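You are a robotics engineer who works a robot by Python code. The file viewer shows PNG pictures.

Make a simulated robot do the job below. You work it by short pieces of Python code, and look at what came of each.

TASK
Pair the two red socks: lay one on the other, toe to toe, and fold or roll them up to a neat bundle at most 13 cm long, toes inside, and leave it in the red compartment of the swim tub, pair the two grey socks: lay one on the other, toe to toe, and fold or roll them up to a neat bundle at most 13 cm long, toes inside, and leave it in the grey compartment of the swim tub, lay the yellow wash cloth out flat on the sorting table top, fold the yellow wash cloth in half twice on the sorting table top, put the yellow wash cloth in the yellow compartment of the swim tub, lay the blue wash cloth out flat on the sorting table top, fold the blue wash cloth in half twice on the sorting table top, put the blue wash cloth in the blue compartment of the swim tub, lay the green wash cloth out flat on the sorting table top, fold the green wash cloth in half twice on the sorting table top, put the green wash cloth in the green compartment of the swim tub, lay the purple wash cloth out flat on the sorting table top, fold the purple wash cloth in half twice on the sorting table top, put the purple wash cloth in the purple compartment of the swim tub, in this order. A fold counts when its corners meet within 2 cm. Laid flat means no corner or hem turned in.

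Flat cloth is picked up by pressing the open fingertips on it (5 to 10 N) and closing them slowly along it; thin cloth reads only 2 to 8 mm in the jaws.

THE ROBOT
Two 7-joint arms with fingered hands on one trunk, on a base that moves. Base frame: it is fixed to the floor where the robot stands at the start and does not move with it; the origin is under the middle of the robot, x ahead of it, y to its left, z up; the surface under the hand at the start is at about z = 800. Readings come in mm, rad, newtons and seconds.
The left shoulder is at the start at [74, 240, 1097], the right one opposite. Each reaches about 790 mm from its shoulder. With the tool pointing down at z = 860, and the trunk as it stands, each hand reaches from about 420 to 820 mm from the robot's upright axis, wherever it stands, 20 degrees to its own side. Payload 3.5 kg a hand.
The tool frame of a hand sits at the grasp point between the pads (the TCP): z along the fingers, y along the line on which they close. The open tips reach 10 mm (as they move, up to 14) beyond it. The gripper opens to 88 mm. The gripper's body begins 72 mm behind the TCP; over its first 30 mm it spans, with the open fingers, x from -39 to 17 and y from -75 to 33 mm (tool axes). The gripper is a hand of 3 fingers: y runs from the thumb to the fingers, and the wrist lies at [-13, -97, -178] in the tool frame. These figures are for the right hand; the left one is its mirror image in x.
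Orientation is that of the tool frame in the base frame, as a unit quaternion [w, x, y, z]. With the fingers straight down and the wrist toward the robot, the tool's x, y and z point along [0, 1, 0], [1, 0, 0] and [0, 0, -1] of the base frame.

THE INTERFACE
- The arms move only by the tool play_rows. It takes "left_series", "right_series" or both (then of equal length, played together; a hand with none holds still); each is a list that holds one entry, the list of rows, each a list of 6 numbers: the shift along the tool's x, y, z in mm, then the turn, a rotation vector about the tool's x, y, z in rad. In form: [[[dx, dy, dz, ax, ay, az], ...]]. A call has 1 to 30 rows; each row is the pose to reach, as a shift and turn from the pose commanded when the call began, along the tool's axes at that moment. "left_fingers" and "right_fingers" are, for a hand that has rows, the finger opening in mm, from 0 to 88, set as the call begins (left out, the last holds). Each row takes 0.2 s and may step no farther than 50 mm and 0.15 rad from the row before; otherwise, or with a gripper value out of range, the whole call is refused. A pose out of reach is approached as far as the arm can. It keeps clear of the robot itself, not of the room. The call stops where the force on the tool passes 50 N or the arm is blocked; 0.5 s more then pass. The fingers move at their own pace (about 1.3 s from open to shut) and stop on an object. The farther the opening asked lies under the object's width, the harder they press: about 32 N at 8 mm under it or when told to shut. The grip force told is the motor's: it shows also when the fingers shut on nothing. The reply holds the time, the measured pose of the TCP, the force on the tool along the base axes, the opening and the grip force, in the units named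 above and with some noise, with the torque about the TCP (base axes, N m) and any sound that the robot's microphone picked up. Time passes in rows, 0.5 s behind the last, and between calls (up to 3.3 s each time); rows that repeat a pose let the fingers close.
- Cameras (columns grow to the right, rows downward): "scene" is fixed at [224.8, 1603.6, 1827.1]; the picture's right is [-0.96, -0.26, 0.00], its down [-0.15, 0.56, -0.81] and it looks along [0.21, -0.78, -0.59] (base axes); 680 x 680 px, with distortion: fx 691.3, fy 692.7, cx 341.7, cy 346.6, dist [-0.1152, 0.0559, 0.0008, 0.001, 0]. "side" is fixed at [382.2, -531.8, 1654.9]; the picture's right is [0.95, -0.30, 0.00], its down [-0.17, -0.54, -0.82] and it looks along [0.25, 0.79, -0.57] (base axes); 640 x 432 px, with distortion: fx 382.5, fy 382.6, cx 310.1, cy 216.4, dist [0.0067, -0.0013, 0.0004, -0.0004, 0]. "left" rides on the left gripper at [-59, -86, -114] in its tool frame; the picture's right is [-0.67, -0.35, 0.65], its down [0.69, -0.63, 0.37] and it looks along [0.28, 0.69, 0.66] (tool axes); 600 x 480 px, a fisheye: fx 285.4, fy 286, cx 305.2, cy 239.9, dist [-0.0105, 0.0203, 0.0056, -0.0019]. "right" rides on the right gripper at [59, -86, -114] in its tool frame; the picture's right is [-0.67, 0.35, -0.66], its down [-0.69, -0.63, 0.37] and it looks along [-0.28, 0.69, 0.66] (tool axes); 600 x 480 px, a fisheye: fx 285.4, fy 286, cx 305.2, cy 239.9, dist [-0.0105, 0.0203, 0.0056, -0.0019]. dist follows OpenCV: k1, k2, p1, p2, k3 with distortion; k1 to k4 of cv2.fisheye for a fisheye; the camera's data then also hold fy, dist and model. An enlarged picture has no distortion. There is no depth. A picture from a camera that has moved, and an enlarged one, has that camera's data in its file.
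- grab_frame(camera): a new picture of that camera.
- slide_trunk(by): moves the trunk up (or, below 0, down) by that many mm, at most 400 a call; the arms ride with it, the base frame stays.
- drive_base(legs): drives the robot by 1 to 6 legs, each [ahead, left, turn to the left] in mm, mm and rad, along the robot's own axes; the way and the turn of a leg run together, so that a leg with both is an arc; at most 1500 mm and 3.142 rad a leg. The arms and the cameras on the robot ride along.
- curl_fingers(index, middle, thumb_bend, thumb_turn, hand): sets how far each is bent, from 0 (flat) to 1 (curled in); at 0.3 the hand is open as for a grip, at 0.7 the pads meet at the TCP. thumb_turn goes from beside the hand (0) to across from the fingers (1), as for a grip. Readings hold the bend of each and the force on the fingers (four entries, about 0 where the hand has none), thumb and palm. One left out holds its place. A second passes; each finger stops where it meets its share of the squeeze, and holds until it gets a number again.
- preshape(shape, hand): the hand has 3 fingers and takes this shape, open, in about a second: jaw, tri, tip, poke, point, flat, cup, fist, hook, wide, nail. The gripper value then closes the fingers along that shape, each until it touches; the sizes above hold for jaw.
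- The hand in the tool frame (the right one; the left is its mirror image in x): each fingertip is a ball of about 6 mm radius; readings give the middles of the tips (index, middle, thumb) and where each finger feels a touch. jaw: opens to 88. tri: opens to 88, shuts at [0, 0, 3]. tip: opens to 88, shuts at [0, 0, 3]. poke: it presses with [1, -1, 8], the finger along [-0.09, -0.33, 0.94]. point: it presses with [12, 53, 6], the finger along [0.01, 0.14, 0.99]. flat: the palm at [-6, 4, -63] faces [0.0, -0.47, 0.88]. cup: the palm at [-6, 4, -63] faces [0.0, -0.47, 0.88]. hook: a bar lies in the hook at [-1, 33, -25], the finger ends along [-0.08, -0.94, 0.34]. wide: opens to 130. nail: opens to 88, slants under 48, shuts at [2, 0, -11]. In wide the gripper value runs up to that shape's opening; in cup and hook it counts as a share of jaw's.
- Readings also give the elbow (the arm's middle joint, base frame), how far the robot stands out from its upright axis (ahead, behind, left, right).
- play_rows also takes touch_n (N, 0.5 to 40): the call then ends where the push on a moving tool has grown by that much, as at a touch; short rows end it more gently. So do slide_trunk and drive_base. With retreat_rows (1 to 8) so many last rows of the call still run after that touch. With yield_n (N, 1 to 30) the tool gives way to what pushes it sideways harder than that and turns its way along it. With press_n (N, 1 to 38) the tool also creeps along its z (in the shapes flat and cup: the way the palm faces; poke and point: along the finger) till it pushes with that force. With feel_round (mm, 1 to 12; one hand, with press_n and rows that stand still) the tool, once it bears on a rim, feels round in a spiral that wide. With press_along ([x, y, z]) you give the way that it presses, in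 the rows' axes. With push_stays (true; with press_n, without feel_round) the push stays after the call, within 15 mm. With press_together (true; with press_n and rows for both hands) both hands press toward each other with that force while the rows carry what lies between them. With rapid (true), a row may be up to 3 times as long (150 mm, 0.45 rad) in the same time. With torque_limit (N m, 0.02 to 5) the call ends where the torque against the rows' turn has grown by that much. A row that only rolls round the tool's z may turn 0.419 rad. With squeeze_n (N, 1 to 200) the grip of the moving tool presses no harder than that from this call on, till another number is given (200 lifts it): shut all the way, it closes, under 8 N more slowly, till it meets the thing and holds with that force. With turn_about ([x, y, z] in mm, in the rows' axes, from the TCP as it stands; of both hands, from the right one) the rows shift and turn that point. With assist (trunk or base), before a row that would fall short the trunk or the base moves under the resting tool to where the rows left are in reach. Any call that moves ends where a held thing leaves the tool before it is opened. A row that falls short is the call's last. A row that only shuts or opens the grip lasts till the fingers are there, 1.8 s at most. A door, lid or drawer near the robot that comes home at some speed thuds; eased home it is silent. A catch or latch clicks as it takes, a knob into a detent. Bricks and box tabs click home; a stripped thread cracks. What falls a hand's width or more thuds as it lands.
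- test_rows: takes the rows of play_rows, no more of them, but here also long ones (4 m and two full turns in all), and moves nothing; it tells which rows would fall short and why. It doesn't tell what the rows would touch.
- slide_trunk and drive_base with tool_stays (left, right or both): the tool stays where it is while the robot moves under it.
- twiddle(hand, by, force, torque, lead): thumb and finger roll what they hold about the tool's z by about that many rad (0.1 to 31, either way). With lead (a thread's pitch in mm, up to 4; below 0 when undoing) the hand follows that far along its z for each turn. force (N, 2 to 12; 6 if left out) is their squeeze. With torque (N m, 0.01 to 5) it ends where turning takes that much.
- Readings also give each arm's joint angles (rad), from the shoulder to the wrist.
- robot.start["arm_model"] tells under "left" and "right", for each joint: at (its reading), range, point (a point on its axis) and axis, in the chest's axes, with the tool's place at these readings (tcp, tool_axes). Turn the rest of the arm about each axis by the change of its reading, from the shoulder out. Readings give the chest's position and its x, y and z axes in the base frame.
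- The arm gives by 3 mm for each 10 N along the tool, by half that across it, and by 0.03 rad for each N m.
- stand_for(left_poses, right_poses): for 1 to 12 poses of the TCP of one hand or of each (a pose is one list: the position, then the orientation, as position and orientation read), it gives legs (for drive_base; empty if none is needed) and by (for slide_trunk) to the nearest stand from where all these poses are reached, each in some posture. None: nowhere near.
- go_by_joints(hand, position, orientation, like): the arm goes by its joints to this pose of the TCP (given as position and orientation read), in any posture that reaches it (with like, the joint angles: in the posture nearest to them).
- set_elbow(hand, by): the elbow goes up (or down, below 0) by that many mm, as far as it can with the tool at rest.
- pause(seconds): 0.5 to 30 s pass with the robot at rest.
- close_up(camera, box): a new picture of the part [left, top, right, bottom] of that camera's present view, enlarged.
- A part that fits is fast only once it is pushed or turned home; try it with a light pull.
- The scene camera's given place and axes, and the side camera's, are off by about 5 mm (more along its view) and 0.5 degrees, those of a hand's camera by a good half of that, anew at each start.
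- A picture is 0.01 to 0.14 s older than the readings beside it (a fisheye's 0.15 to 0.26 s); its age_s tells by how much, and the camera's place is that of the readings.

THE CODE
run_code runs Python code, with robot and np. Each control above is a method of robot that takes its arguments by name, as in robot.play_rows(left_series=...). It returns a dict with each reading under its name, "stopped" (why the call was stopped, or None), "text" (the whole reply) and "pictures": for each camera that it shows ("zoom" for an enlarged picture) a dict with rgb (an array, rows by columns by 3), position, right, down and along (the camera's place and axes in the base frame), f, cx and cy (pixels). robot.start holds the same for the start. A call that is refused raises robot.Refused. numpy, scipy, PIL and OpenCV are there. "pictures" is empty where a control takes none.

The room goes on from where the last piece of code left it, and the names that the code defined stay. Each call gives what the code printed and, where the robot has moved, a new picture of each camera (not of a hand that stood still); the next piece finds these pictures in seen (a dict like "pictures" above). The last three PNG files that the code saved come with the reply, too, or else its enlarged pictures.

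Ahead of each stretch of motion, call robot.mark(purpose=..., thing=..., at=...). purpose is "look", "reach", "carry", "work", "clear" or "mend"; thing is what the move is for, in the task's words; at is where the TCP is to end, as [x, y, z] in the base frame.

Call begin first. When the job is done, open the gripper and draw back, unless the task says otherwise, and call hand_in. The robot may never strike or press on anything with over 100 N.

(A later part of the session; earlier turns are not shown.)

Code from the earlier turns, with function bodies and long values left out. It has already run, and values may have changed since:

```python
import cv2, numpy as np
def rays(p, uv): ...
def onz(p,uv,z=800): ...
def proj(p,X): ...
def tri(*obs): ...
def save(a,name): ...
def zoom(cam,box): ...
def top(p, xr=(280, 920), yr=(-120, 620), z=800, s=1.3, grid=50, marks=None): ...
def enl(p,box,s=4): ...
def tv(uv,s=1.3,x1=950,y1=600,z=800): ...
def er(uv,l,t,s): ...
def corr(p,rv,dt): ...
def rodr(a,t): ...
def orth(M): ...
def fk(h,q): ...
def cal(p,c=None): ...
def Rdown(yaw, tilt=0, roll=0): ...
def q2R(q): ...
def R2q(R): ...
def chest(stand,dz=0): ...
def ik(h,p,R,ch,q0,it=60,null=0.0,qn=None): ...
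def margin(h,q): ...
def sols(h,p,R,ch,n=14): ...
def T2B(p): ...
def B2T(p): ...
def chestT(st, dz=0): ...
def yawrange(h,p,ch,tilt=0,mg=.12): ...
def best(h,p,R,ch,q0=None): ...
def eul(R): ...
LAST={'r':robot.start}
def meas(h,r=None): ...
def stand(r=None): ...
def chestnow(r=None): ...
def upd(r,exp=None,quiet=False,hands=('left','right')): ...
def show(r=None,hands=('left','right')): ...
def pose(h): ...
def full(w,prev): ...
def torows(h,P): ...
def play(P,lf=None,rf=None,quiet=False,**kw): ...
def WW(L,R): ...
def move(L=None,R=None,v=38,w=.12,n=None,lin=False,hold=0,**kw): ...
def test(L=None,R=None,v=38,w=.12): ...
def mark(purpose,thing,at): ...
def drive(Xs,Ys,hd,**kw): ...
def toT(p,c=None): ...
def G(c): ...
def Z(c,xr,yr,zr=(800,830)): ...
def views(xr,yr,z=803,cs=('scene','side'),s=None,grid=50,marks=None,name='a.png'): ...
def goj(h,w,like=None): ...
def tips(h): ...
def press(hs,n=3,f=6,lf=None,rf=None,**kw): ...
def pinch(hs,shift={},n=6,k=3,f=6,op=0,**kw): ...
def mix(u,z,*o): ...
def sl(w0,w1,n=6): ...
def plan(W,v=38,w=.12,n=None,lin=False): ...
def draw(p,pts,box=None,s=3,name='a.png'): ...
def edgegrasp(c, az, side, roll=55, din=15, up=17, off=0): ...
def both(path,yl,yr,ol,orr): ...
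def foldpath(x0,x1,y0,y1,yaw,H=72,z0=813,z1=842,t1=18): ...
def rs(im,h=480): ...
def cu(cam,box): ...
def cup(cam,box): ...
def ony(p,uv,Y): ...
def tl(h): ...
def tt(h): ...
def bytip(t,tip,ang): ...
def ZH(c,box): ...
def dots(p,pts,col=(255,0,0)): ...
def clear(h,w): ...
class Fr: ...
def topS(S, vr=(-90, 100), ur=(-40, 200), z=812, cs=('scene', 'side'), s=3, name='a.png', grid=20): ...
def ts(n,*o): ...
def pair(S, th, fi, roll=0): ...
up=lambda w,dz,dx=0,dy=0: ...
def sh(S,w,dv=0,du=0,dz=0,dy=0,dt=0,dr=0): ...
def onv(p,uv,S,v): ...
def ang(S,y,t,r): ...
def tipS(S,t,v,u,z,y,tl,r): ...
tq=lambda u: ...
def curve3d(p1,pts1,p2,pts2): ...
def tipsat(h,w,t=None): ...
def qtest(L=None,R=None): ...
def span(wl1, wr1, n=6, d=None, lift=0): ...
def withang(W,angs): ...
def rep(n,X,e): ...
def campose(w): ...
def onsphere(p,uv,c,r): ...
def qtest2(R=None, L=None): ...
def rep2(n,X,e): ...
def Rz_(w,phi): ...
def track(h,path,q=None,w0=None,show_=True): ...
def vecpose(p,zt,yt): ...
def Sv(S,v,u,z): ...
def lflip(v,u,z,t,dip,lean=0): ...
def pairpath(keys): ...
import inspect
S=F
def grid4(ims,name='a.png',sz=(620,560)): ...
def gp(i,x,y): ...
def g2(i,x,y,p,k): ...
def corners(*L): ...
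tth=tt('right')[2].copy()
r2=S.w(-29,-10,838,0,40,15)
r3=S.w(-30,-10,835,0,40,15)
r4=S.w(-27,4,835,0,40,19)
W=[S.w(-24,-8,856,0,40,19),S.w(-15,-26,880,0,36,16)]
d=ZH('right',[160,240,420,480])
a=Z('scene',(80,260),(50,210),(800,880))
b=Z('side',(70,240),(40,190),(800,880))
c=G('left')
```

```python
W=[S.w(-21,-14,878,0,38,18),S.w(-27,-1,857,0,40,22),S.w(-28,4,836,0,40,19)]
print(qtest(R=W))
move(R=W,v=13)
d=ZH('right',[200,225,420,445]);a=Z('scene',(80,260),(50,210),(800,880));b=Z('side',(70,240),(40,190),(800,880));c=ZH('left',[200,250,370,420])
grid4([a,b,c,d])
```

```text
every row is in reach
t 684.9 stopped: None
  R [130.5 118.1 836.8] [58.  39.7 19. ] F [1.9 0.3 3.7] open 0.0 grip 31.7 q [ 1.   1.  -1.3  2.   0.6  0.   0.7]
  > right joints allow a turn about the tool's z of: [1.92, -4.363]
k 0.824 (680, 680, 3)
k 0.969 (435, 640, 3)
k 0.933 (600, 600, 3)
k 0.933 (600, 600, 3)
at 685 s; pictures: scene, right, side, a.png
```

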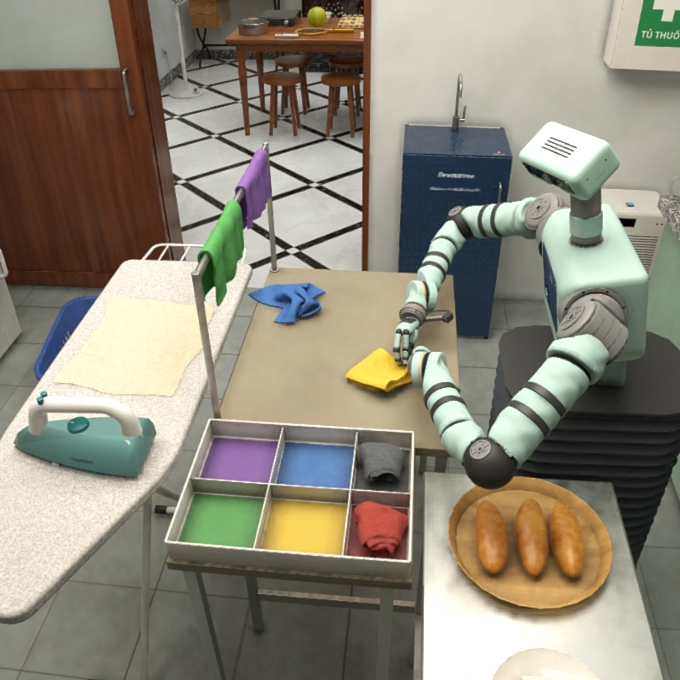

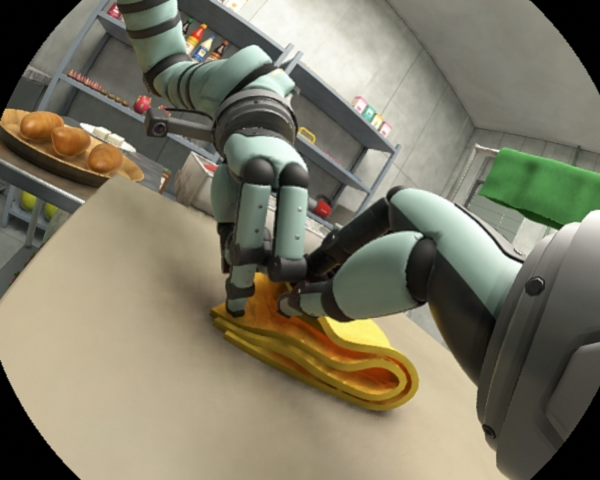

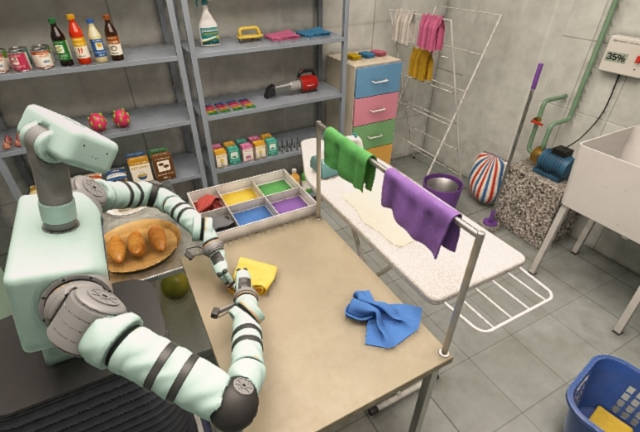

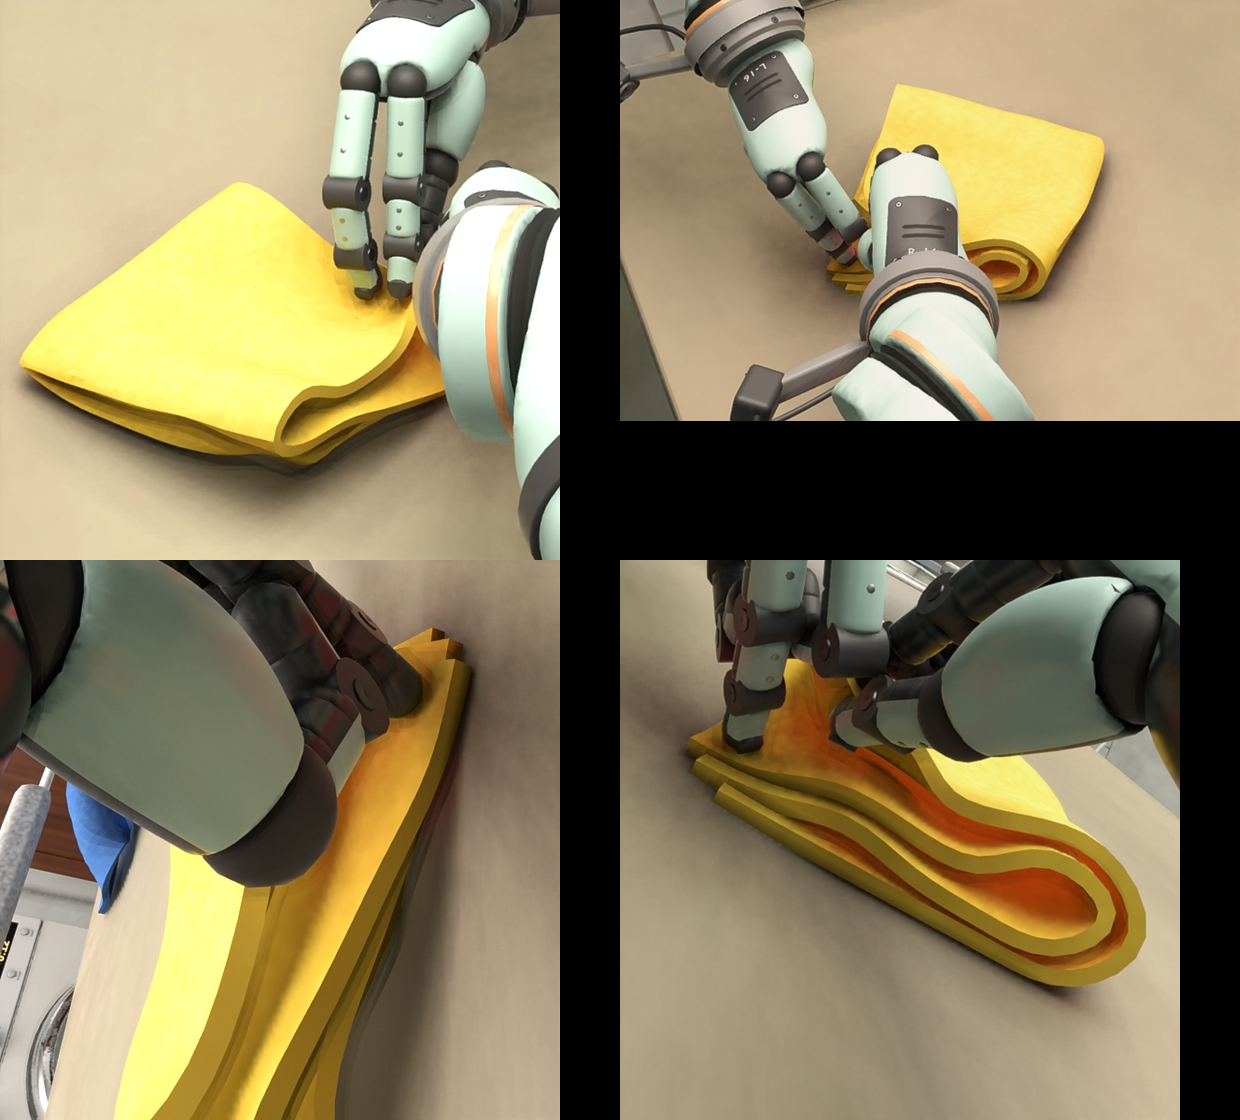

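```python
r1=S.w(-28,1,839,0,40,19);r2=S.w(-34,-4,841,0,38,19);r3=S.w(-50,-12,845,0,34,17);r4=S.w(-62,-28,872,0,25,12)
mark('clear','yellow wash cloth',r4)
move(R=[r1,r1],rf=20,n=2,quiet=True)
move(R=[r2,r3,r4],v=16)
pl=pose('left')
l1=sh(S,pl,du=7,dz=9);l2=sh(S,pl,du=30,dv=8,dz=40,dt=-5,dr=-6,dy=8);l3=sh(S,pl,du=62,dv=45,dz=72,dt=-10,dr=-16,dy=22)
print(qtest(L=[l1,l2,l3]))
move(L=[l1,l2,l3],v=25)
d=ZH('right',[160,240,380,460]);a=Z('scene',(70,260),(50,210),(800,840));b=Z('side',(70,240),(40,190),(800,840));c=ZH('left',[230,200,400,390])
grid4([a,b,c,d])
```

```text
t 687.6 stopped: None
  R [141.6  72.3 871.8] [58.1 24.9 12. ] F [0.4 0.4 0. ] open 22.4 grip 0.1 q [ 1.3  1.2 -1.4  2.2  0.8 -0.2  0.9]
  > right joints allow a turn about the tool's z of: [1.571, -4.712]
every row is in reach
t 689.2 stopped: None
  L [ 82.3 197.3 884.1] [-72.9  10.2   2.4] F [ 0.4 -0.5 -0.1] open 0.0 grip 0.0 q [ 1.   1.2 -0.9  2.4  1.4 -1.   0.4]
  > left joints allow a turn about the tool's z of: [4.538, -0.349]
k 0.824 (680, 680, 3)
k 0.969 (435, 640, 3)
k 0.933 (600, 600, 3)
k 0.933 (600, 600, 3)
at 689 s; pictures: scene, right, left, side, a.png
```

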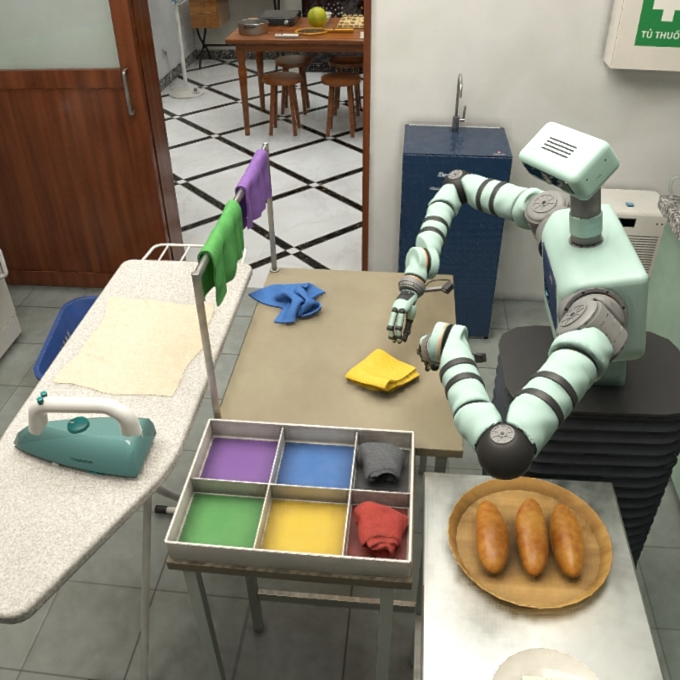

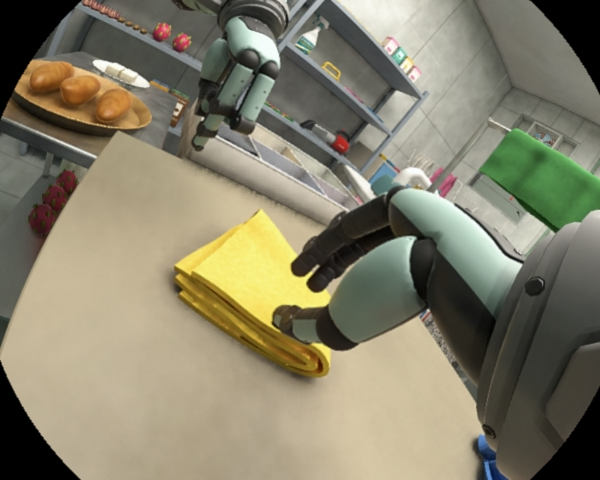

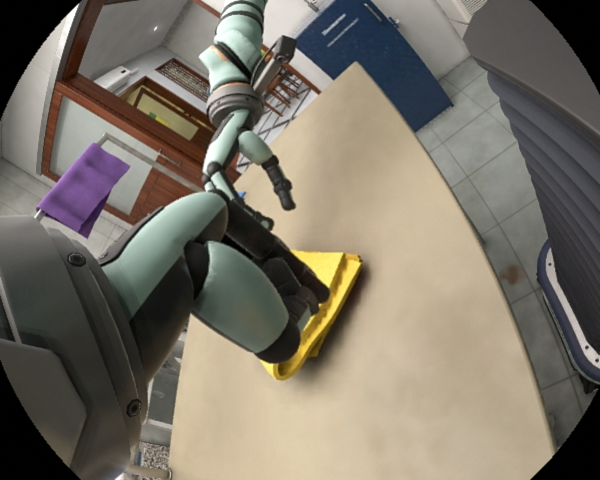

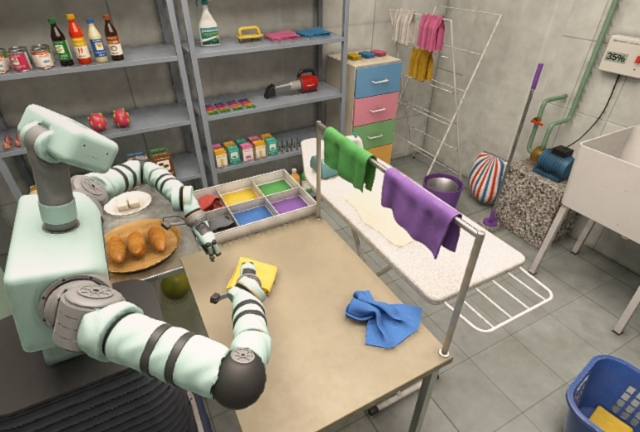

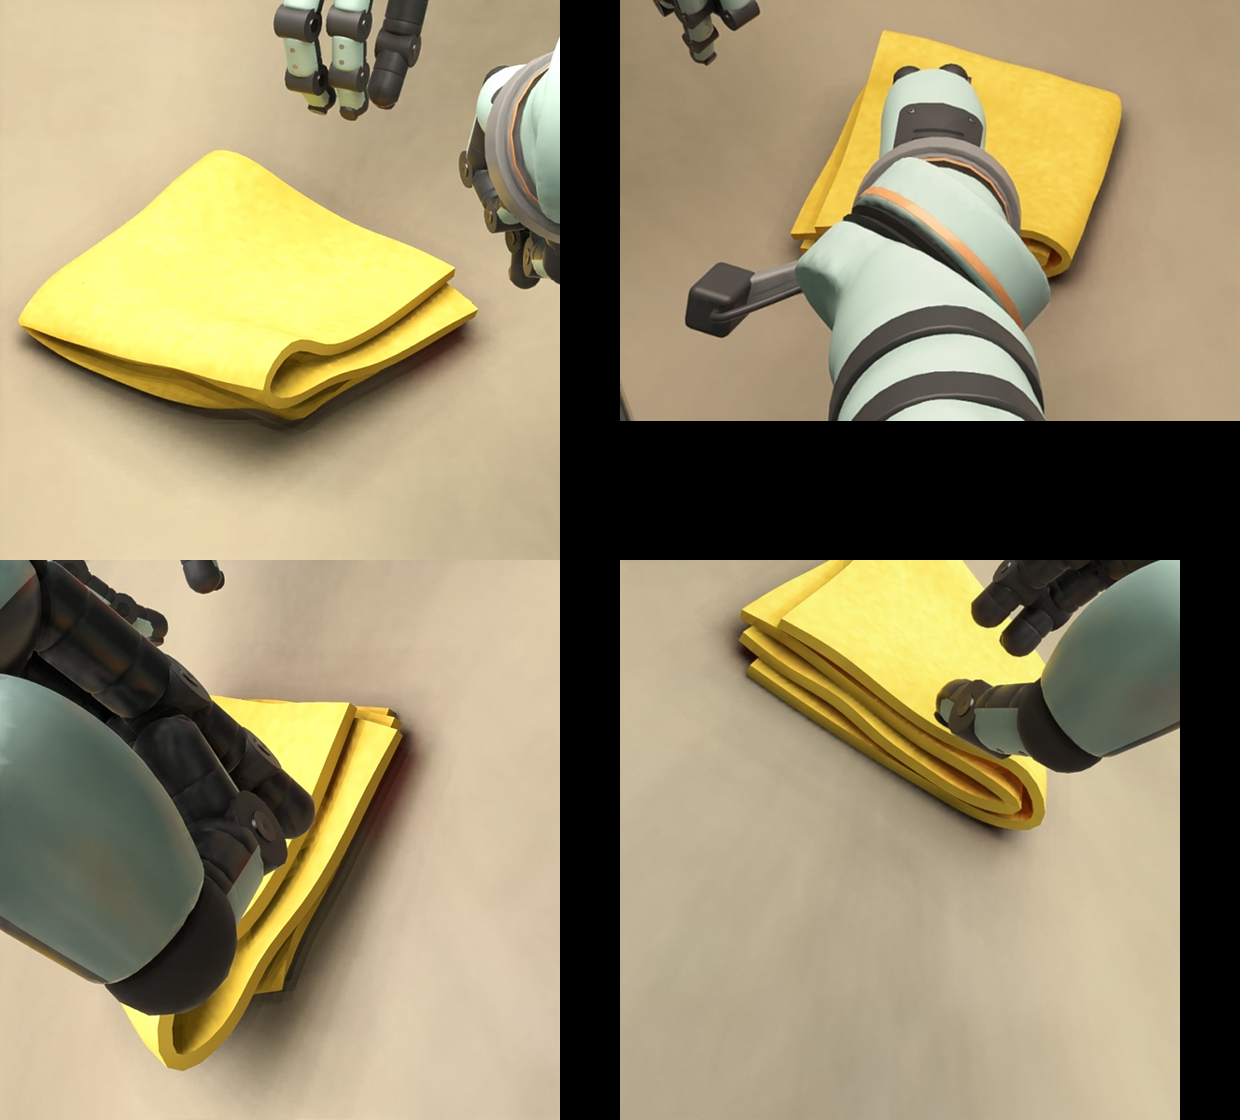

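```python
d=ZH('right',[160,250,220,310]);a=Z('scene',(85,125),(95,135),(800,825));b=Z('side',(85,125),(95,135),(800,825));c=ZH('left',[320,235,380,295])
grid4([a,b,c,d])
```

```text
k 0.824 (680, 680, 3)
k 0.969 (435, 640, 3)
k 0.933 (600, 600, 3)
k 0.933 (600, 600, 3)
at 689 s; pictures: a.png
```

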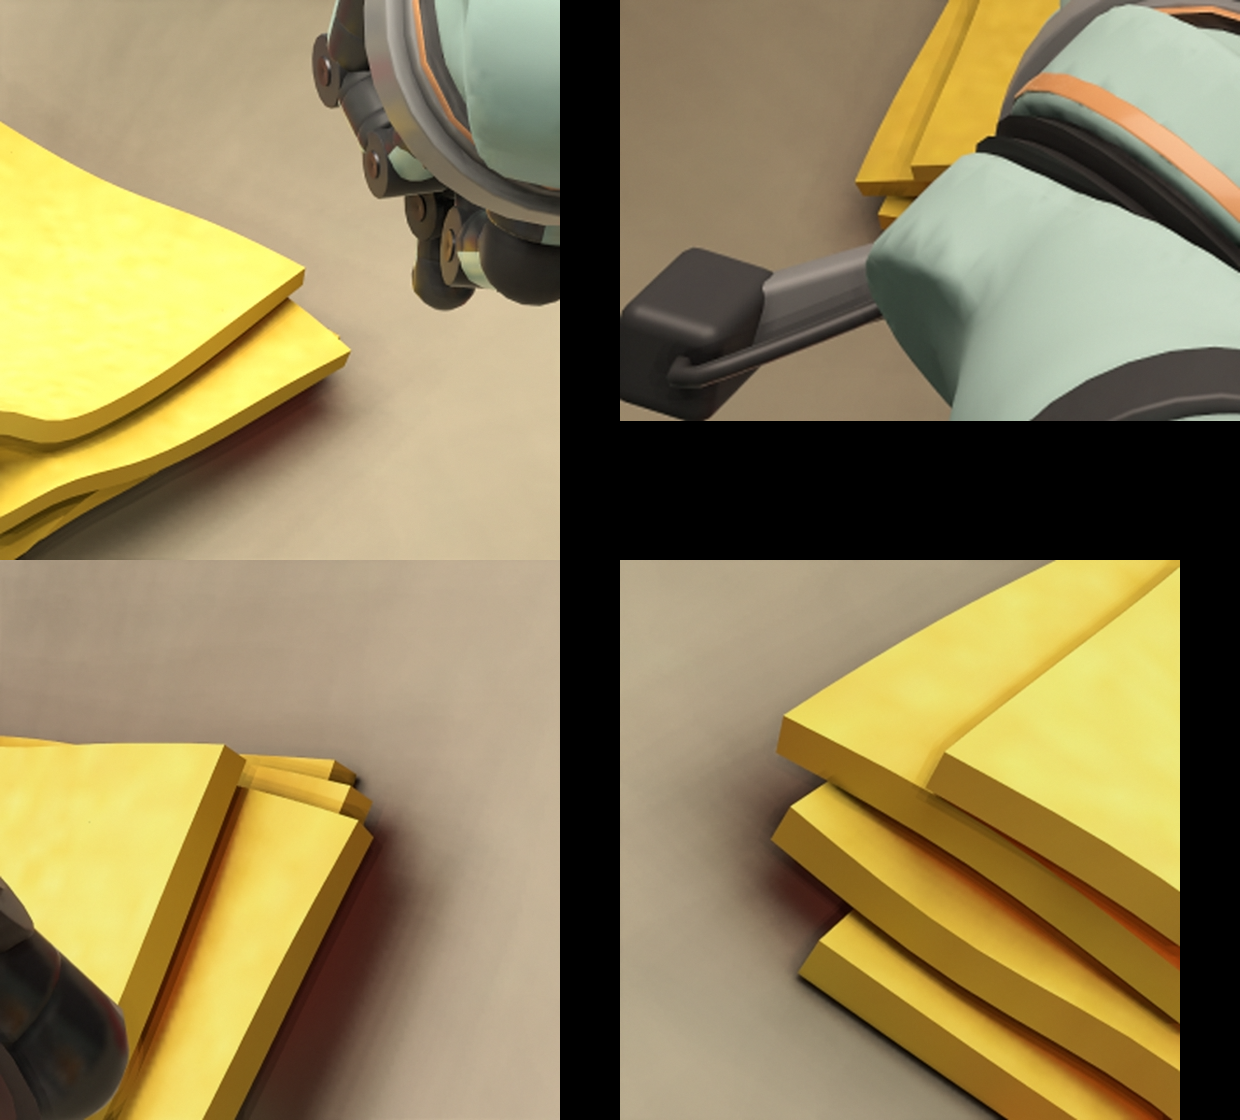

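```python
P4=corners([gp(2,236,753),gp(3,936,771)],[gp(2,364,829),gp(3,781,733)],[gp(2,362,795),gp(3,782,822)],[gp(2,346,770),gp(3,811,956)]);print(P4)
for t in ((0,304,276),(0,348,358),(1,858,189),(1,912,173)): print(onz(*gp(*t),z=815).round(1))
ps=topS(S,(-80,120),(-130,70),818,('scene','side'),s=2.6)
```

```text
T1 [-39.4  30.  818.6] [0.9, 0.9]
T2 [-34.4  43.8 808.4] [0.8, 0.8]
T3 [-40.   38.5 805.1] [1.0, 1.0]
T4 [-45.7  29.2 799.7] [1.0, 1.0]
{'12': (18, 15), '13': (16, 9), '14': (20, 6), '23': (8, 8), '24': (20, 18), '34': (12, 11)}
[[103.7 122.5 818.6]
 [ 94.6 134.  808.4]
 [ 96.1 126.5 805.1]
 [101.  116.8 799.7]]
[101.6 114.  815. ]
[ 93.  138.4 815. ]
[ 92.2 127.7 815. ]
[103.2 126.9 815. ]
at 689 s; pictures: a.png
```

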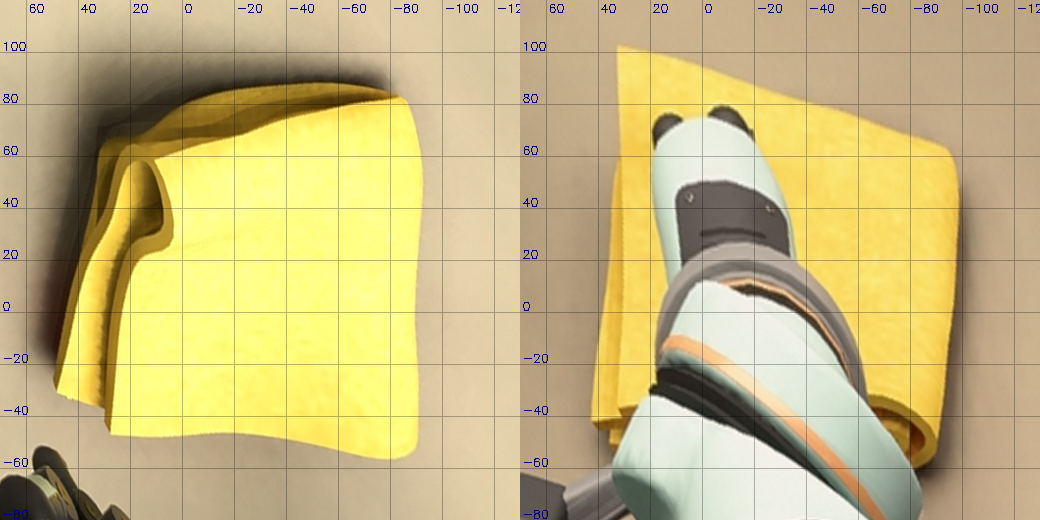

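```python
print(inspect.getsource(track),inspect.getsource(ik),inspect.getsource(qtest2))
for Yg in (160,80,0,-70):
  for yw in (-30,-50,-70):
    w=(-14,Yg,812,yw,40,0)
    print(Yg,yw,qtest2(L=[(60,Yg+80,890,-70,20,0),w])[:150])
print(LAST['r']['text'][-1500:])
```

```text
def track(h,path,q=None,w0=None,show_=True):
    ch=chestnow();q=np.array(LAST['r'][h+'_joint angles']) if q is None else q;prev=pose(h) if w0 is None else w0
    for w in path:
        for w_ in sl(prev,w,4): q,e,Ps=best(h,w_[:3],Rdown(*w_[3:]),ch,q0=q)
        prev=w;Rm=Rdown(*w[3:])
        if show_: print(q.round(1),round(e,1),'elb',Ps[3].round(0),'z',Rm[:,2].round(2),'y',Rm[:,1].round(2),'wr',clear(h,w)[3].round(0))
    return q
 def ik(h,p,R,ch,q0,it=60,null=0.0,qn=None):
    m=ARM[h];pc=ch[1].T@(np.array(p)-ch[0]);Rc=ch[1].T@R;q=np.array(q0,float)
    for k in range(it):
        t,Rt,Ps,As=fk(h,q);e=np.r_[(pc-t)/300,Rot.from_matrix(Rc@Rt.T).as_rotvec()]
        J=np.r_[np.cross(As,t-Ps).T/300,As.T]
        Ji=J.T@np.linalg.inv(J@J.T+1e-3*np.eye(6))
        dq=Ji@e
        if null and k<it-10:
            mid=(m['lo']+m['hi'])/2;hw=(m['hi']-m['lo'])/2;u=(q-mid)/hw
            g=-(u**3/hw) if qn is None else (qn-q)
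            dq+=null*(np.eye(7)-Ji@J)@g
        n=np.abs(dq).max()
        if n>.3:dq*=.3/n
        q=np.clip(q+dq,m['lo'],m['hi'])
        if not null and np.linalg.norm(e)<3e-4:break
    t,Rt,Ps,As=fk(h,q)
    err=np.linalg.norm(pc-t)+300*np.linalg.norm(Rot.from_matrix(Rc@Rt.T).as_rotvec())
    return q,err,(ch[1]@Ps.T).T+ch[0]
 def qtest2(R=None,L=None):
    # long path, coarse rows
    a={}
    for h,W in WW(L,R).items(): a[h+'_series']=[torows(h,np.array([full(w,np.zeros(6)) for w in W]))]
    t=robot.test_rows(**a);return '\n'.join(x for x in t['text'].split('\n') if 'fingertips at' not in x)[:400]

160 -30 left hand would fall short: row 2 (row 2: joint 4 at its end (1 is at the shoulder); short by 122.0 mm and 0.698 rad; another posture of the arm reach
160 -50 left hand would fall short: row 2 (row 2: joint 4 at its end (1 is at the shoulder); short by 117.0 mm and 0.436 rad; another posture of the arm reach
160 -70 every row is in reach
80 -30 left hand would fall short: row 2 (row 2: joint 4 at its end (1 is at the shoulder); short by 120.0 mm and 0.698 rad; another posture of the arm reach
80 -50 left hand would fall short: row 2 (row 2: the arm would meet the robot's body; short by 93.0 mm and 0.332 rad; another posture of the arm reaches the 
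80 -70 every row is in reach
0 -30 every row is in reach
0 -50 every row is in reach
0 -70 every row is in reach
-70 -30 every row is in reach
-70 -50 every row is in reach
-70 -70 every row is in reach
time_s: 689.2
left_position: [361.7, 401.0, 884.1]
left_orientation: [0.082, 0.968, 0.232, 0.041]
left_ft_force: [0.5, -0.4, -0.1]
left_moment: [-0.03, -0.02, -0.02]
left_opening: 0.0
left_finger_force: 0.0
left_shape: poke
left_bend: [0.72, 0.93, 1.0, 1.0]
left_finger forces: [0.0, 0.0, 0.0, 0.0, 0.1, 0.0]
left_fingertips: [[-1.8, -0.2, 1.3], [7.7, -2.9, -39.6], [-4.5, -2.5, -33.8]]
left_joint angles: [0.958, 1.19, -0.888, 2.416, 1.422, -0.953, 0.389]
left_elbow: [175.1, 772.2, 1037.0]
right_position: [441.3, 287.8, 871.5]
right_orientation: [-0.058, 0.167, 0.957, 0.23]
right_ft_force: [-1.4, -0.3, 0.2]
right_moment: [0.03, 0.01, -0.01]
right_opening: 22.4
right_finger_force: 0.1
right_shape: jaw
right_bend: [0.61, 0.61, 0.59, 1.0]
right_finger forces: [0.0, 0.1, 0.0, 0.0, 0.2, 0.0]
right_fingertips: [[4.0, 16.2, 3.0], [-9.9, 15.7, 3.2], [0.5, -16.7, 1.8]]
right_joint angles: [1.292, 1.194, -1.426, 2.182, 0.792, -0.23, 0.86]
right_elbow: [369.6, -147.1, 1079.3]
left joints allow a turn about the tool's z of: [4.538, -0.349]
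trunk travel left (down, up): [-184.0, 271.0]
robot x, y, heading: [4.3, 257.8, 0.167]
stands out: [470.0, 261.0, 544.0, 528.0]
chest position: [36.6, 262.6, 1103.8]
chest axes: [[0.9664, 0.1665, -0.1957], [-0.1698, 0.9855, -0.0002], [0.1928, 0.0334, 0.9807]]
at 689 s; pictures: scene, side
```

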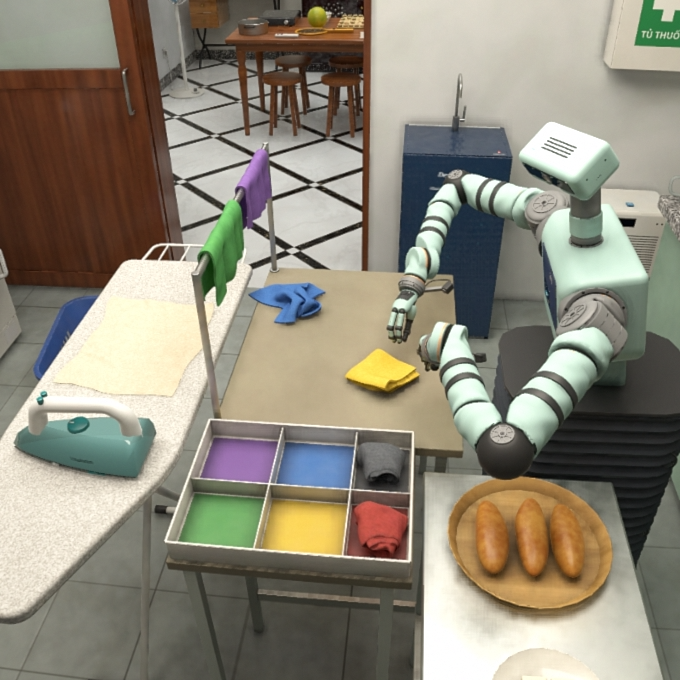

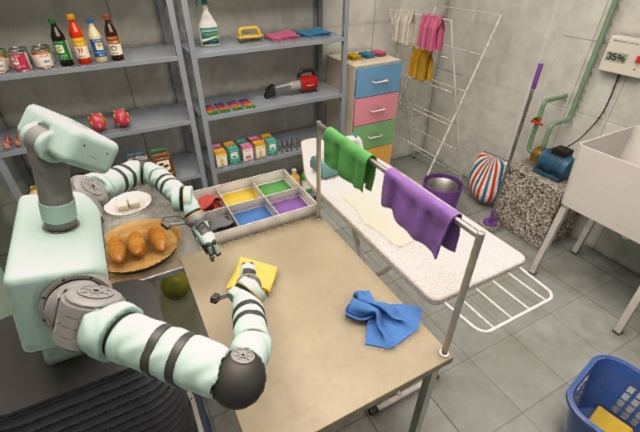

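```python
c0=np.array([98,126.]);e0=np.array([np.cos(np.radians(9)),np.sin(np.radians(9))])
c1=np.array([-35,10.]);e1=np.array([np.cos(np.radians(-25)),np.sin(np.radians(-25))])
p0=c0+72*e0;p1=c1+72*e1
ra=(*(p0+[-6,-16]),868,88,8,3);rb=(*p0,834,99,0,0)
rend=(*p1,822,65,0,0)
q=qtest(R=[ra,rb,up(rb,-12),rend]);print(q,p0,p1)
if q.startswith('every'):
    upd(robot.preshape(shape='jaw',hand='left'),quiet=True)
    mark('reach','yellow wash cloth',rb)
    move(R=[ra,rb],rf=46,v=30)
    pr=pose('right')
    play({'right':np.array([up(pr,-5),up(pr,-9),up(pr,-10)])},press_n=3.5)
    a=Z('scene',(70,260),(50,210),(800,840));d=ZH('right',[150,200,420,450]);grid4([a,d])
```

```text
every row is in reach [169.1 137.3] [ 30.3 -20.4]
t 692.7 stopped: None
  R [167.9 139.4 832.9] [99.2 -0.1  0.1] F [-0.6  0.6 -0.5] open 45.3 grip 0.1 q [ 2.2  0.4 -2.4  1.7  0.5  0.5  1. ]
  > right joints allow a turn about the tool's z of: [2.094, -1.571]
t 694.1 stopped: None
  R [167.6 138.5 823.7] [99.   0.   0.1] F [-0.3 -0.6  4.8] open 46.5 grip 0.0 q [ 2.2  0.4 -2.4  1.6  0.5  0.5  1. ]
  > right joints allow a turn about the tool's z of: [1.92, -1.571]
k 0.824 (680, 680, 3)
k 0.933 (600, 600, 3)
at 695 s; pictures: scene, right, left, side, a.png
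```

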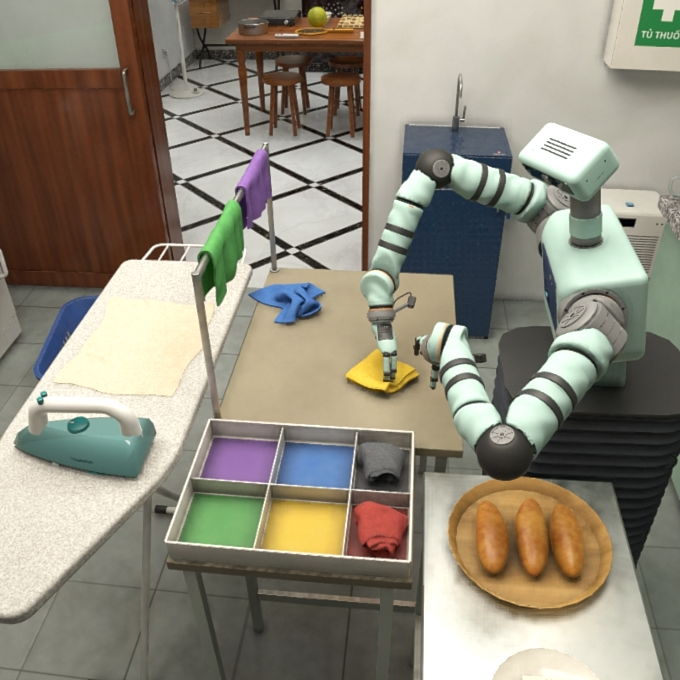

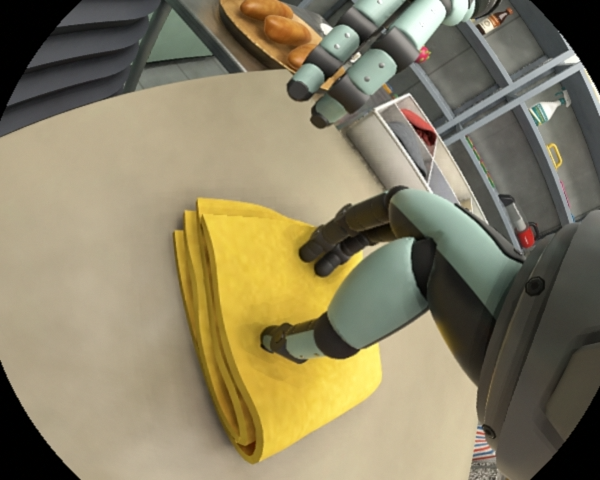

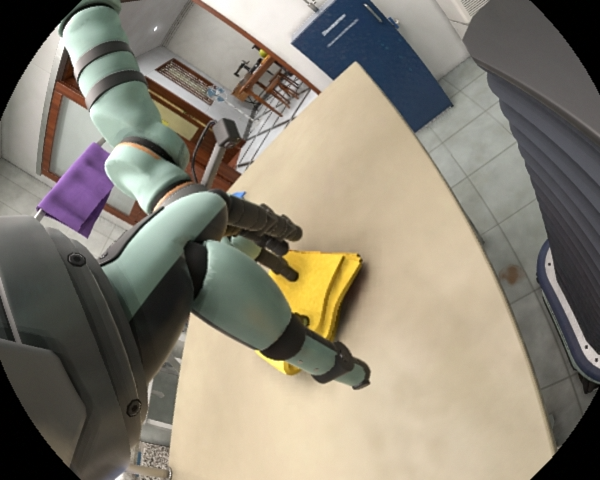

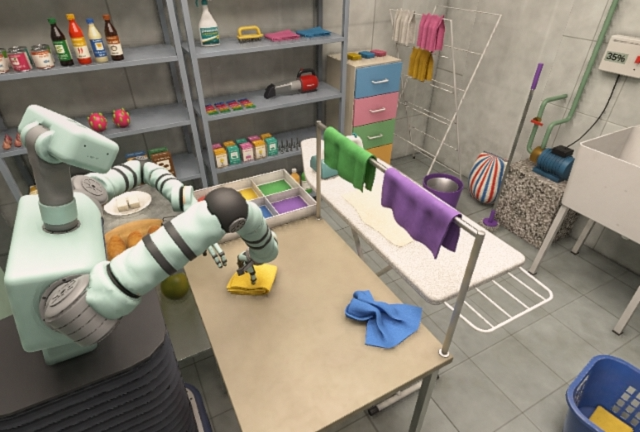

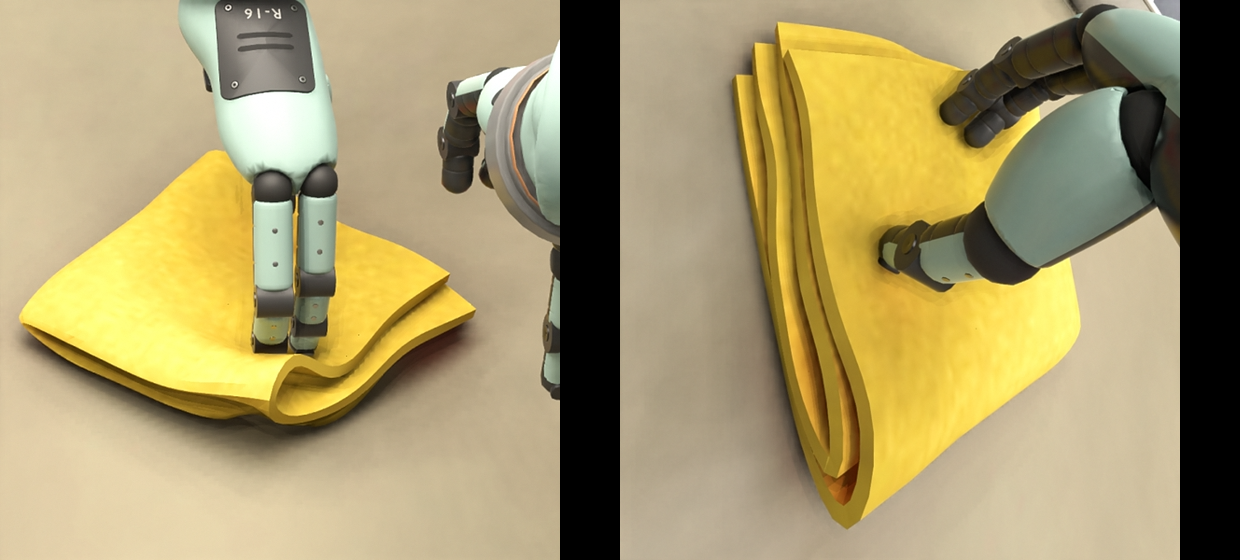

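```python
pr=pose('right');rend=(p1[0]-1,p1[1],pr[2],65,0,0)
mark('carry','yellow wash cloth',rend)
P=plan({'right':[rend]},v=22);print(len(P['right']))
play(P,press_n=3.5)
a=Z('scene',(-50,150),(-120,80),(780,840));b=Z('side',(-50,150),(-120,80),(780,840));d=ZH('right',[150,180,440,470]);c=G('left');grid4([a,b,c,d])
```

```text
12
t 698.7 stopped: None
  R [ 35.2 -16.8 825.5] [67. -0.  0.] F [-0.5  0.8  2.9] open 45.2 grip 0.1 q [ 1.8  1.3 -2.1  2.5  0.6 -0.5  1.1]
  > right hand out of reach, approached as far as the arm can: row 11 (row 11: joint 4 at its end (1 is at the shoulder); short by 2.0 mm and 0.0 rad) | right joints allow a turn about the tool's z of: [0.0, -0.524]
k 0.824 (680, 680, 3)
k 0.969 (435, 640, 3)
k 1.033 (480, 600, 3)
k 0.933 (600, 600, 3)
at 701 s; pictures: scene, right, side, a.png
```

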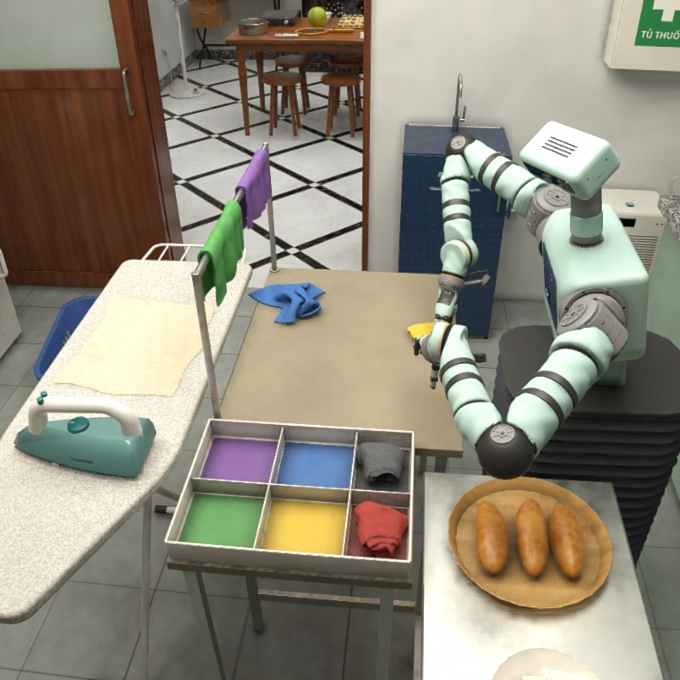

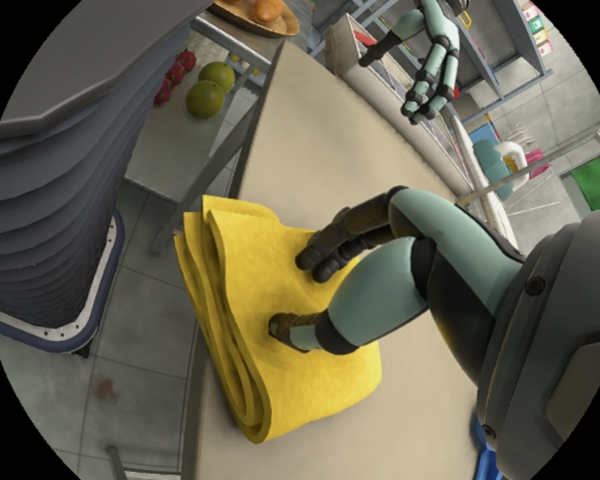

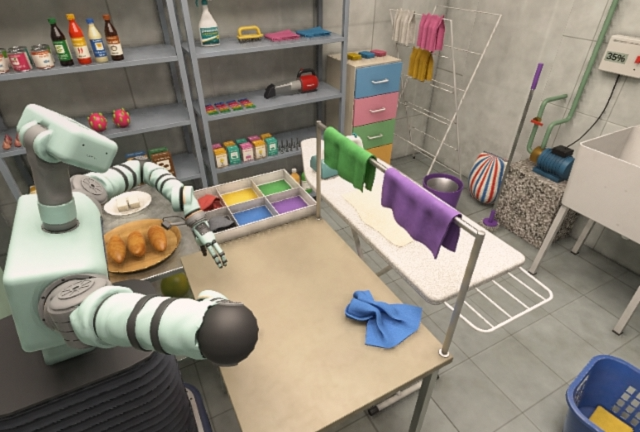

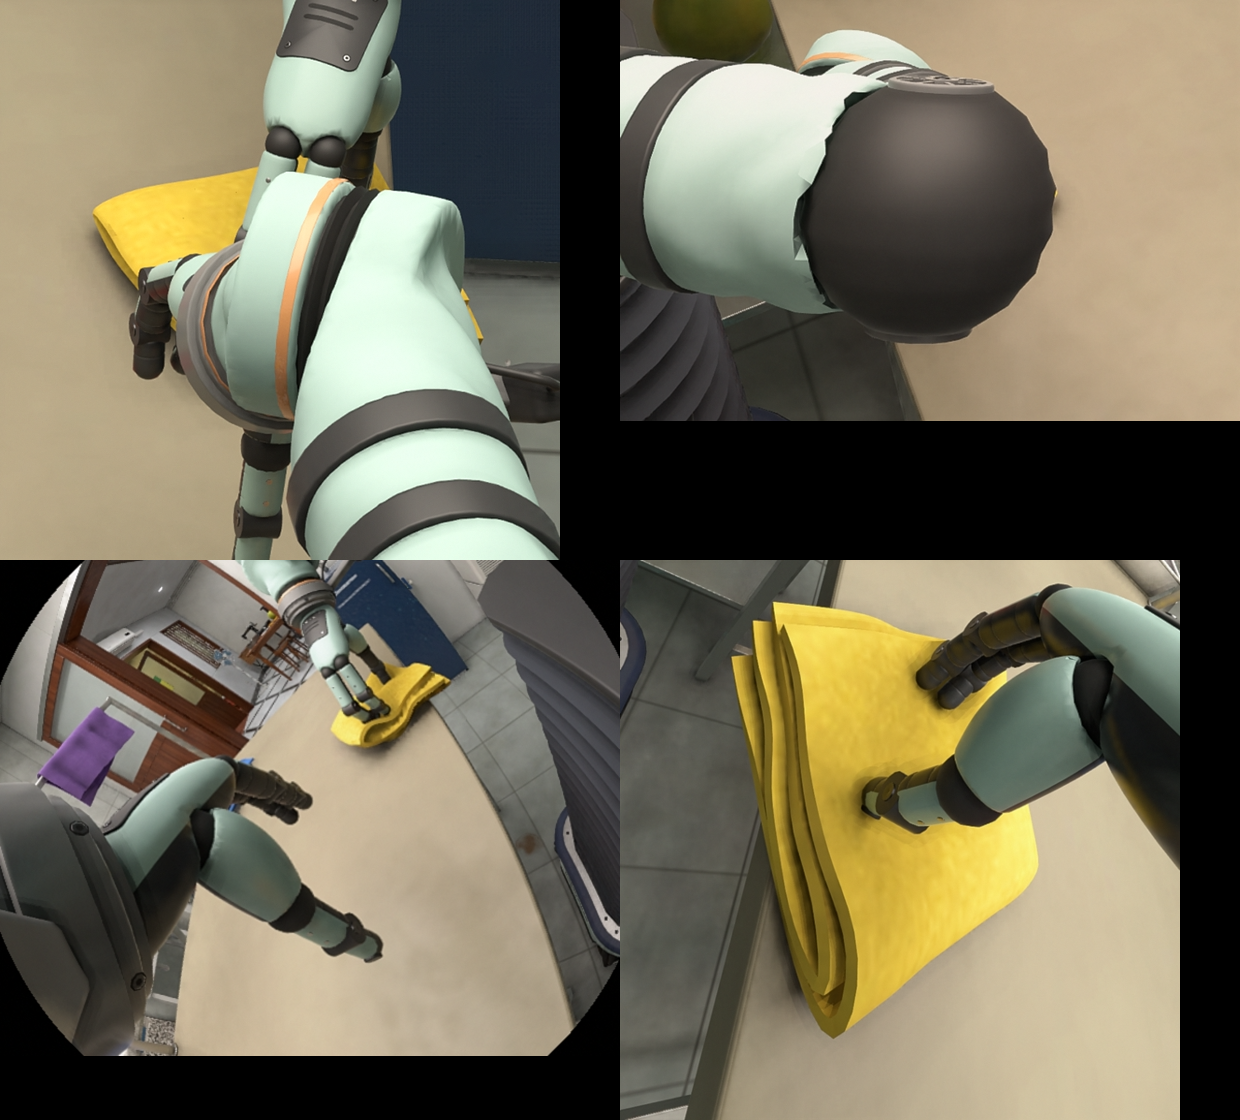

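```python
S=Fr((0,0),0)
c=ZH('left',[370,85,450,165]);d=ZH('right',[150,180,270,300]);grid4([a,b,c,d])
for uv in((243,150),(237,195),(203,350),(197,470)): print(onz(G('right'),uv,800).round(1))
for uv in((432,152),(470,210),(520,330)): print(onz(G('left'),uv,800).round(1))
```

```text
k 0.824 (680, 680, 3)
k 0.969 (435, 640, 3)
k 0.933 (600, 600, 3)
k 0.933 (600, 600, 3)
[ -4.6  88.7 800. ]
[  0.1  47.  800. ]
[ -1.4 -52.9 800. ]
[   2.5 -114.9  800. ]
[ -6.   55.9 800. ]
[ -6.8 139.4 800. ]
[ -2.5 236.4 800. ]
at 707 s; pictures: a.png
```

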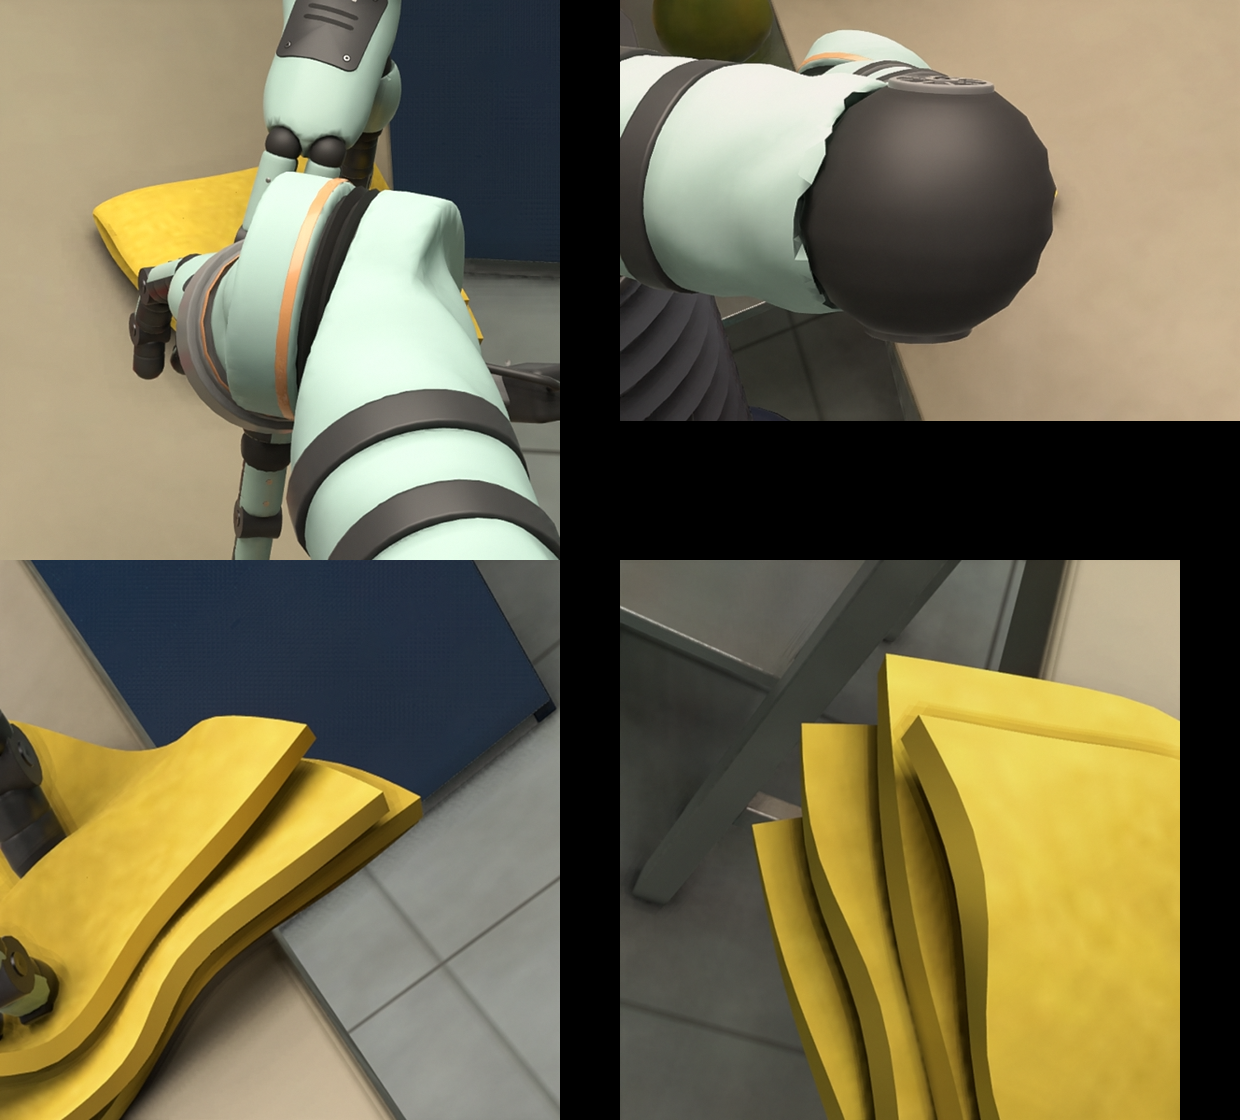

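```python
P4=corners([gp(2,311,732),gp(3,911,727)],[gp(2,386,803),gp(3,883,662)],[gp(2,421,806),gp(3,803,730)])
print(onz(*gp(3,754,830),z=801).round(1))
for dx in (0,-10): print(qtest(R=[(25+dx,-22,825,67,0,8)]),qtest(R=[(25+dx,-22,825,75,-8,0)]))
```

```text
T1 [-23.6   7.8 823.9] [1.4, 1.4]
T2 [-26.1  23.4 812. ] [1.3, 1.3]
T3 [-30.7  15.6 801.6] [1.3, 1.3]
{'12': (20, 16), '13': (25, 11), '23': (14, 9)}
[-30.7  -0.3 801. ]
every row is in reach every row is in reach
every row is in reach every row is in reach
at 710 s; pictures: scene, side
```

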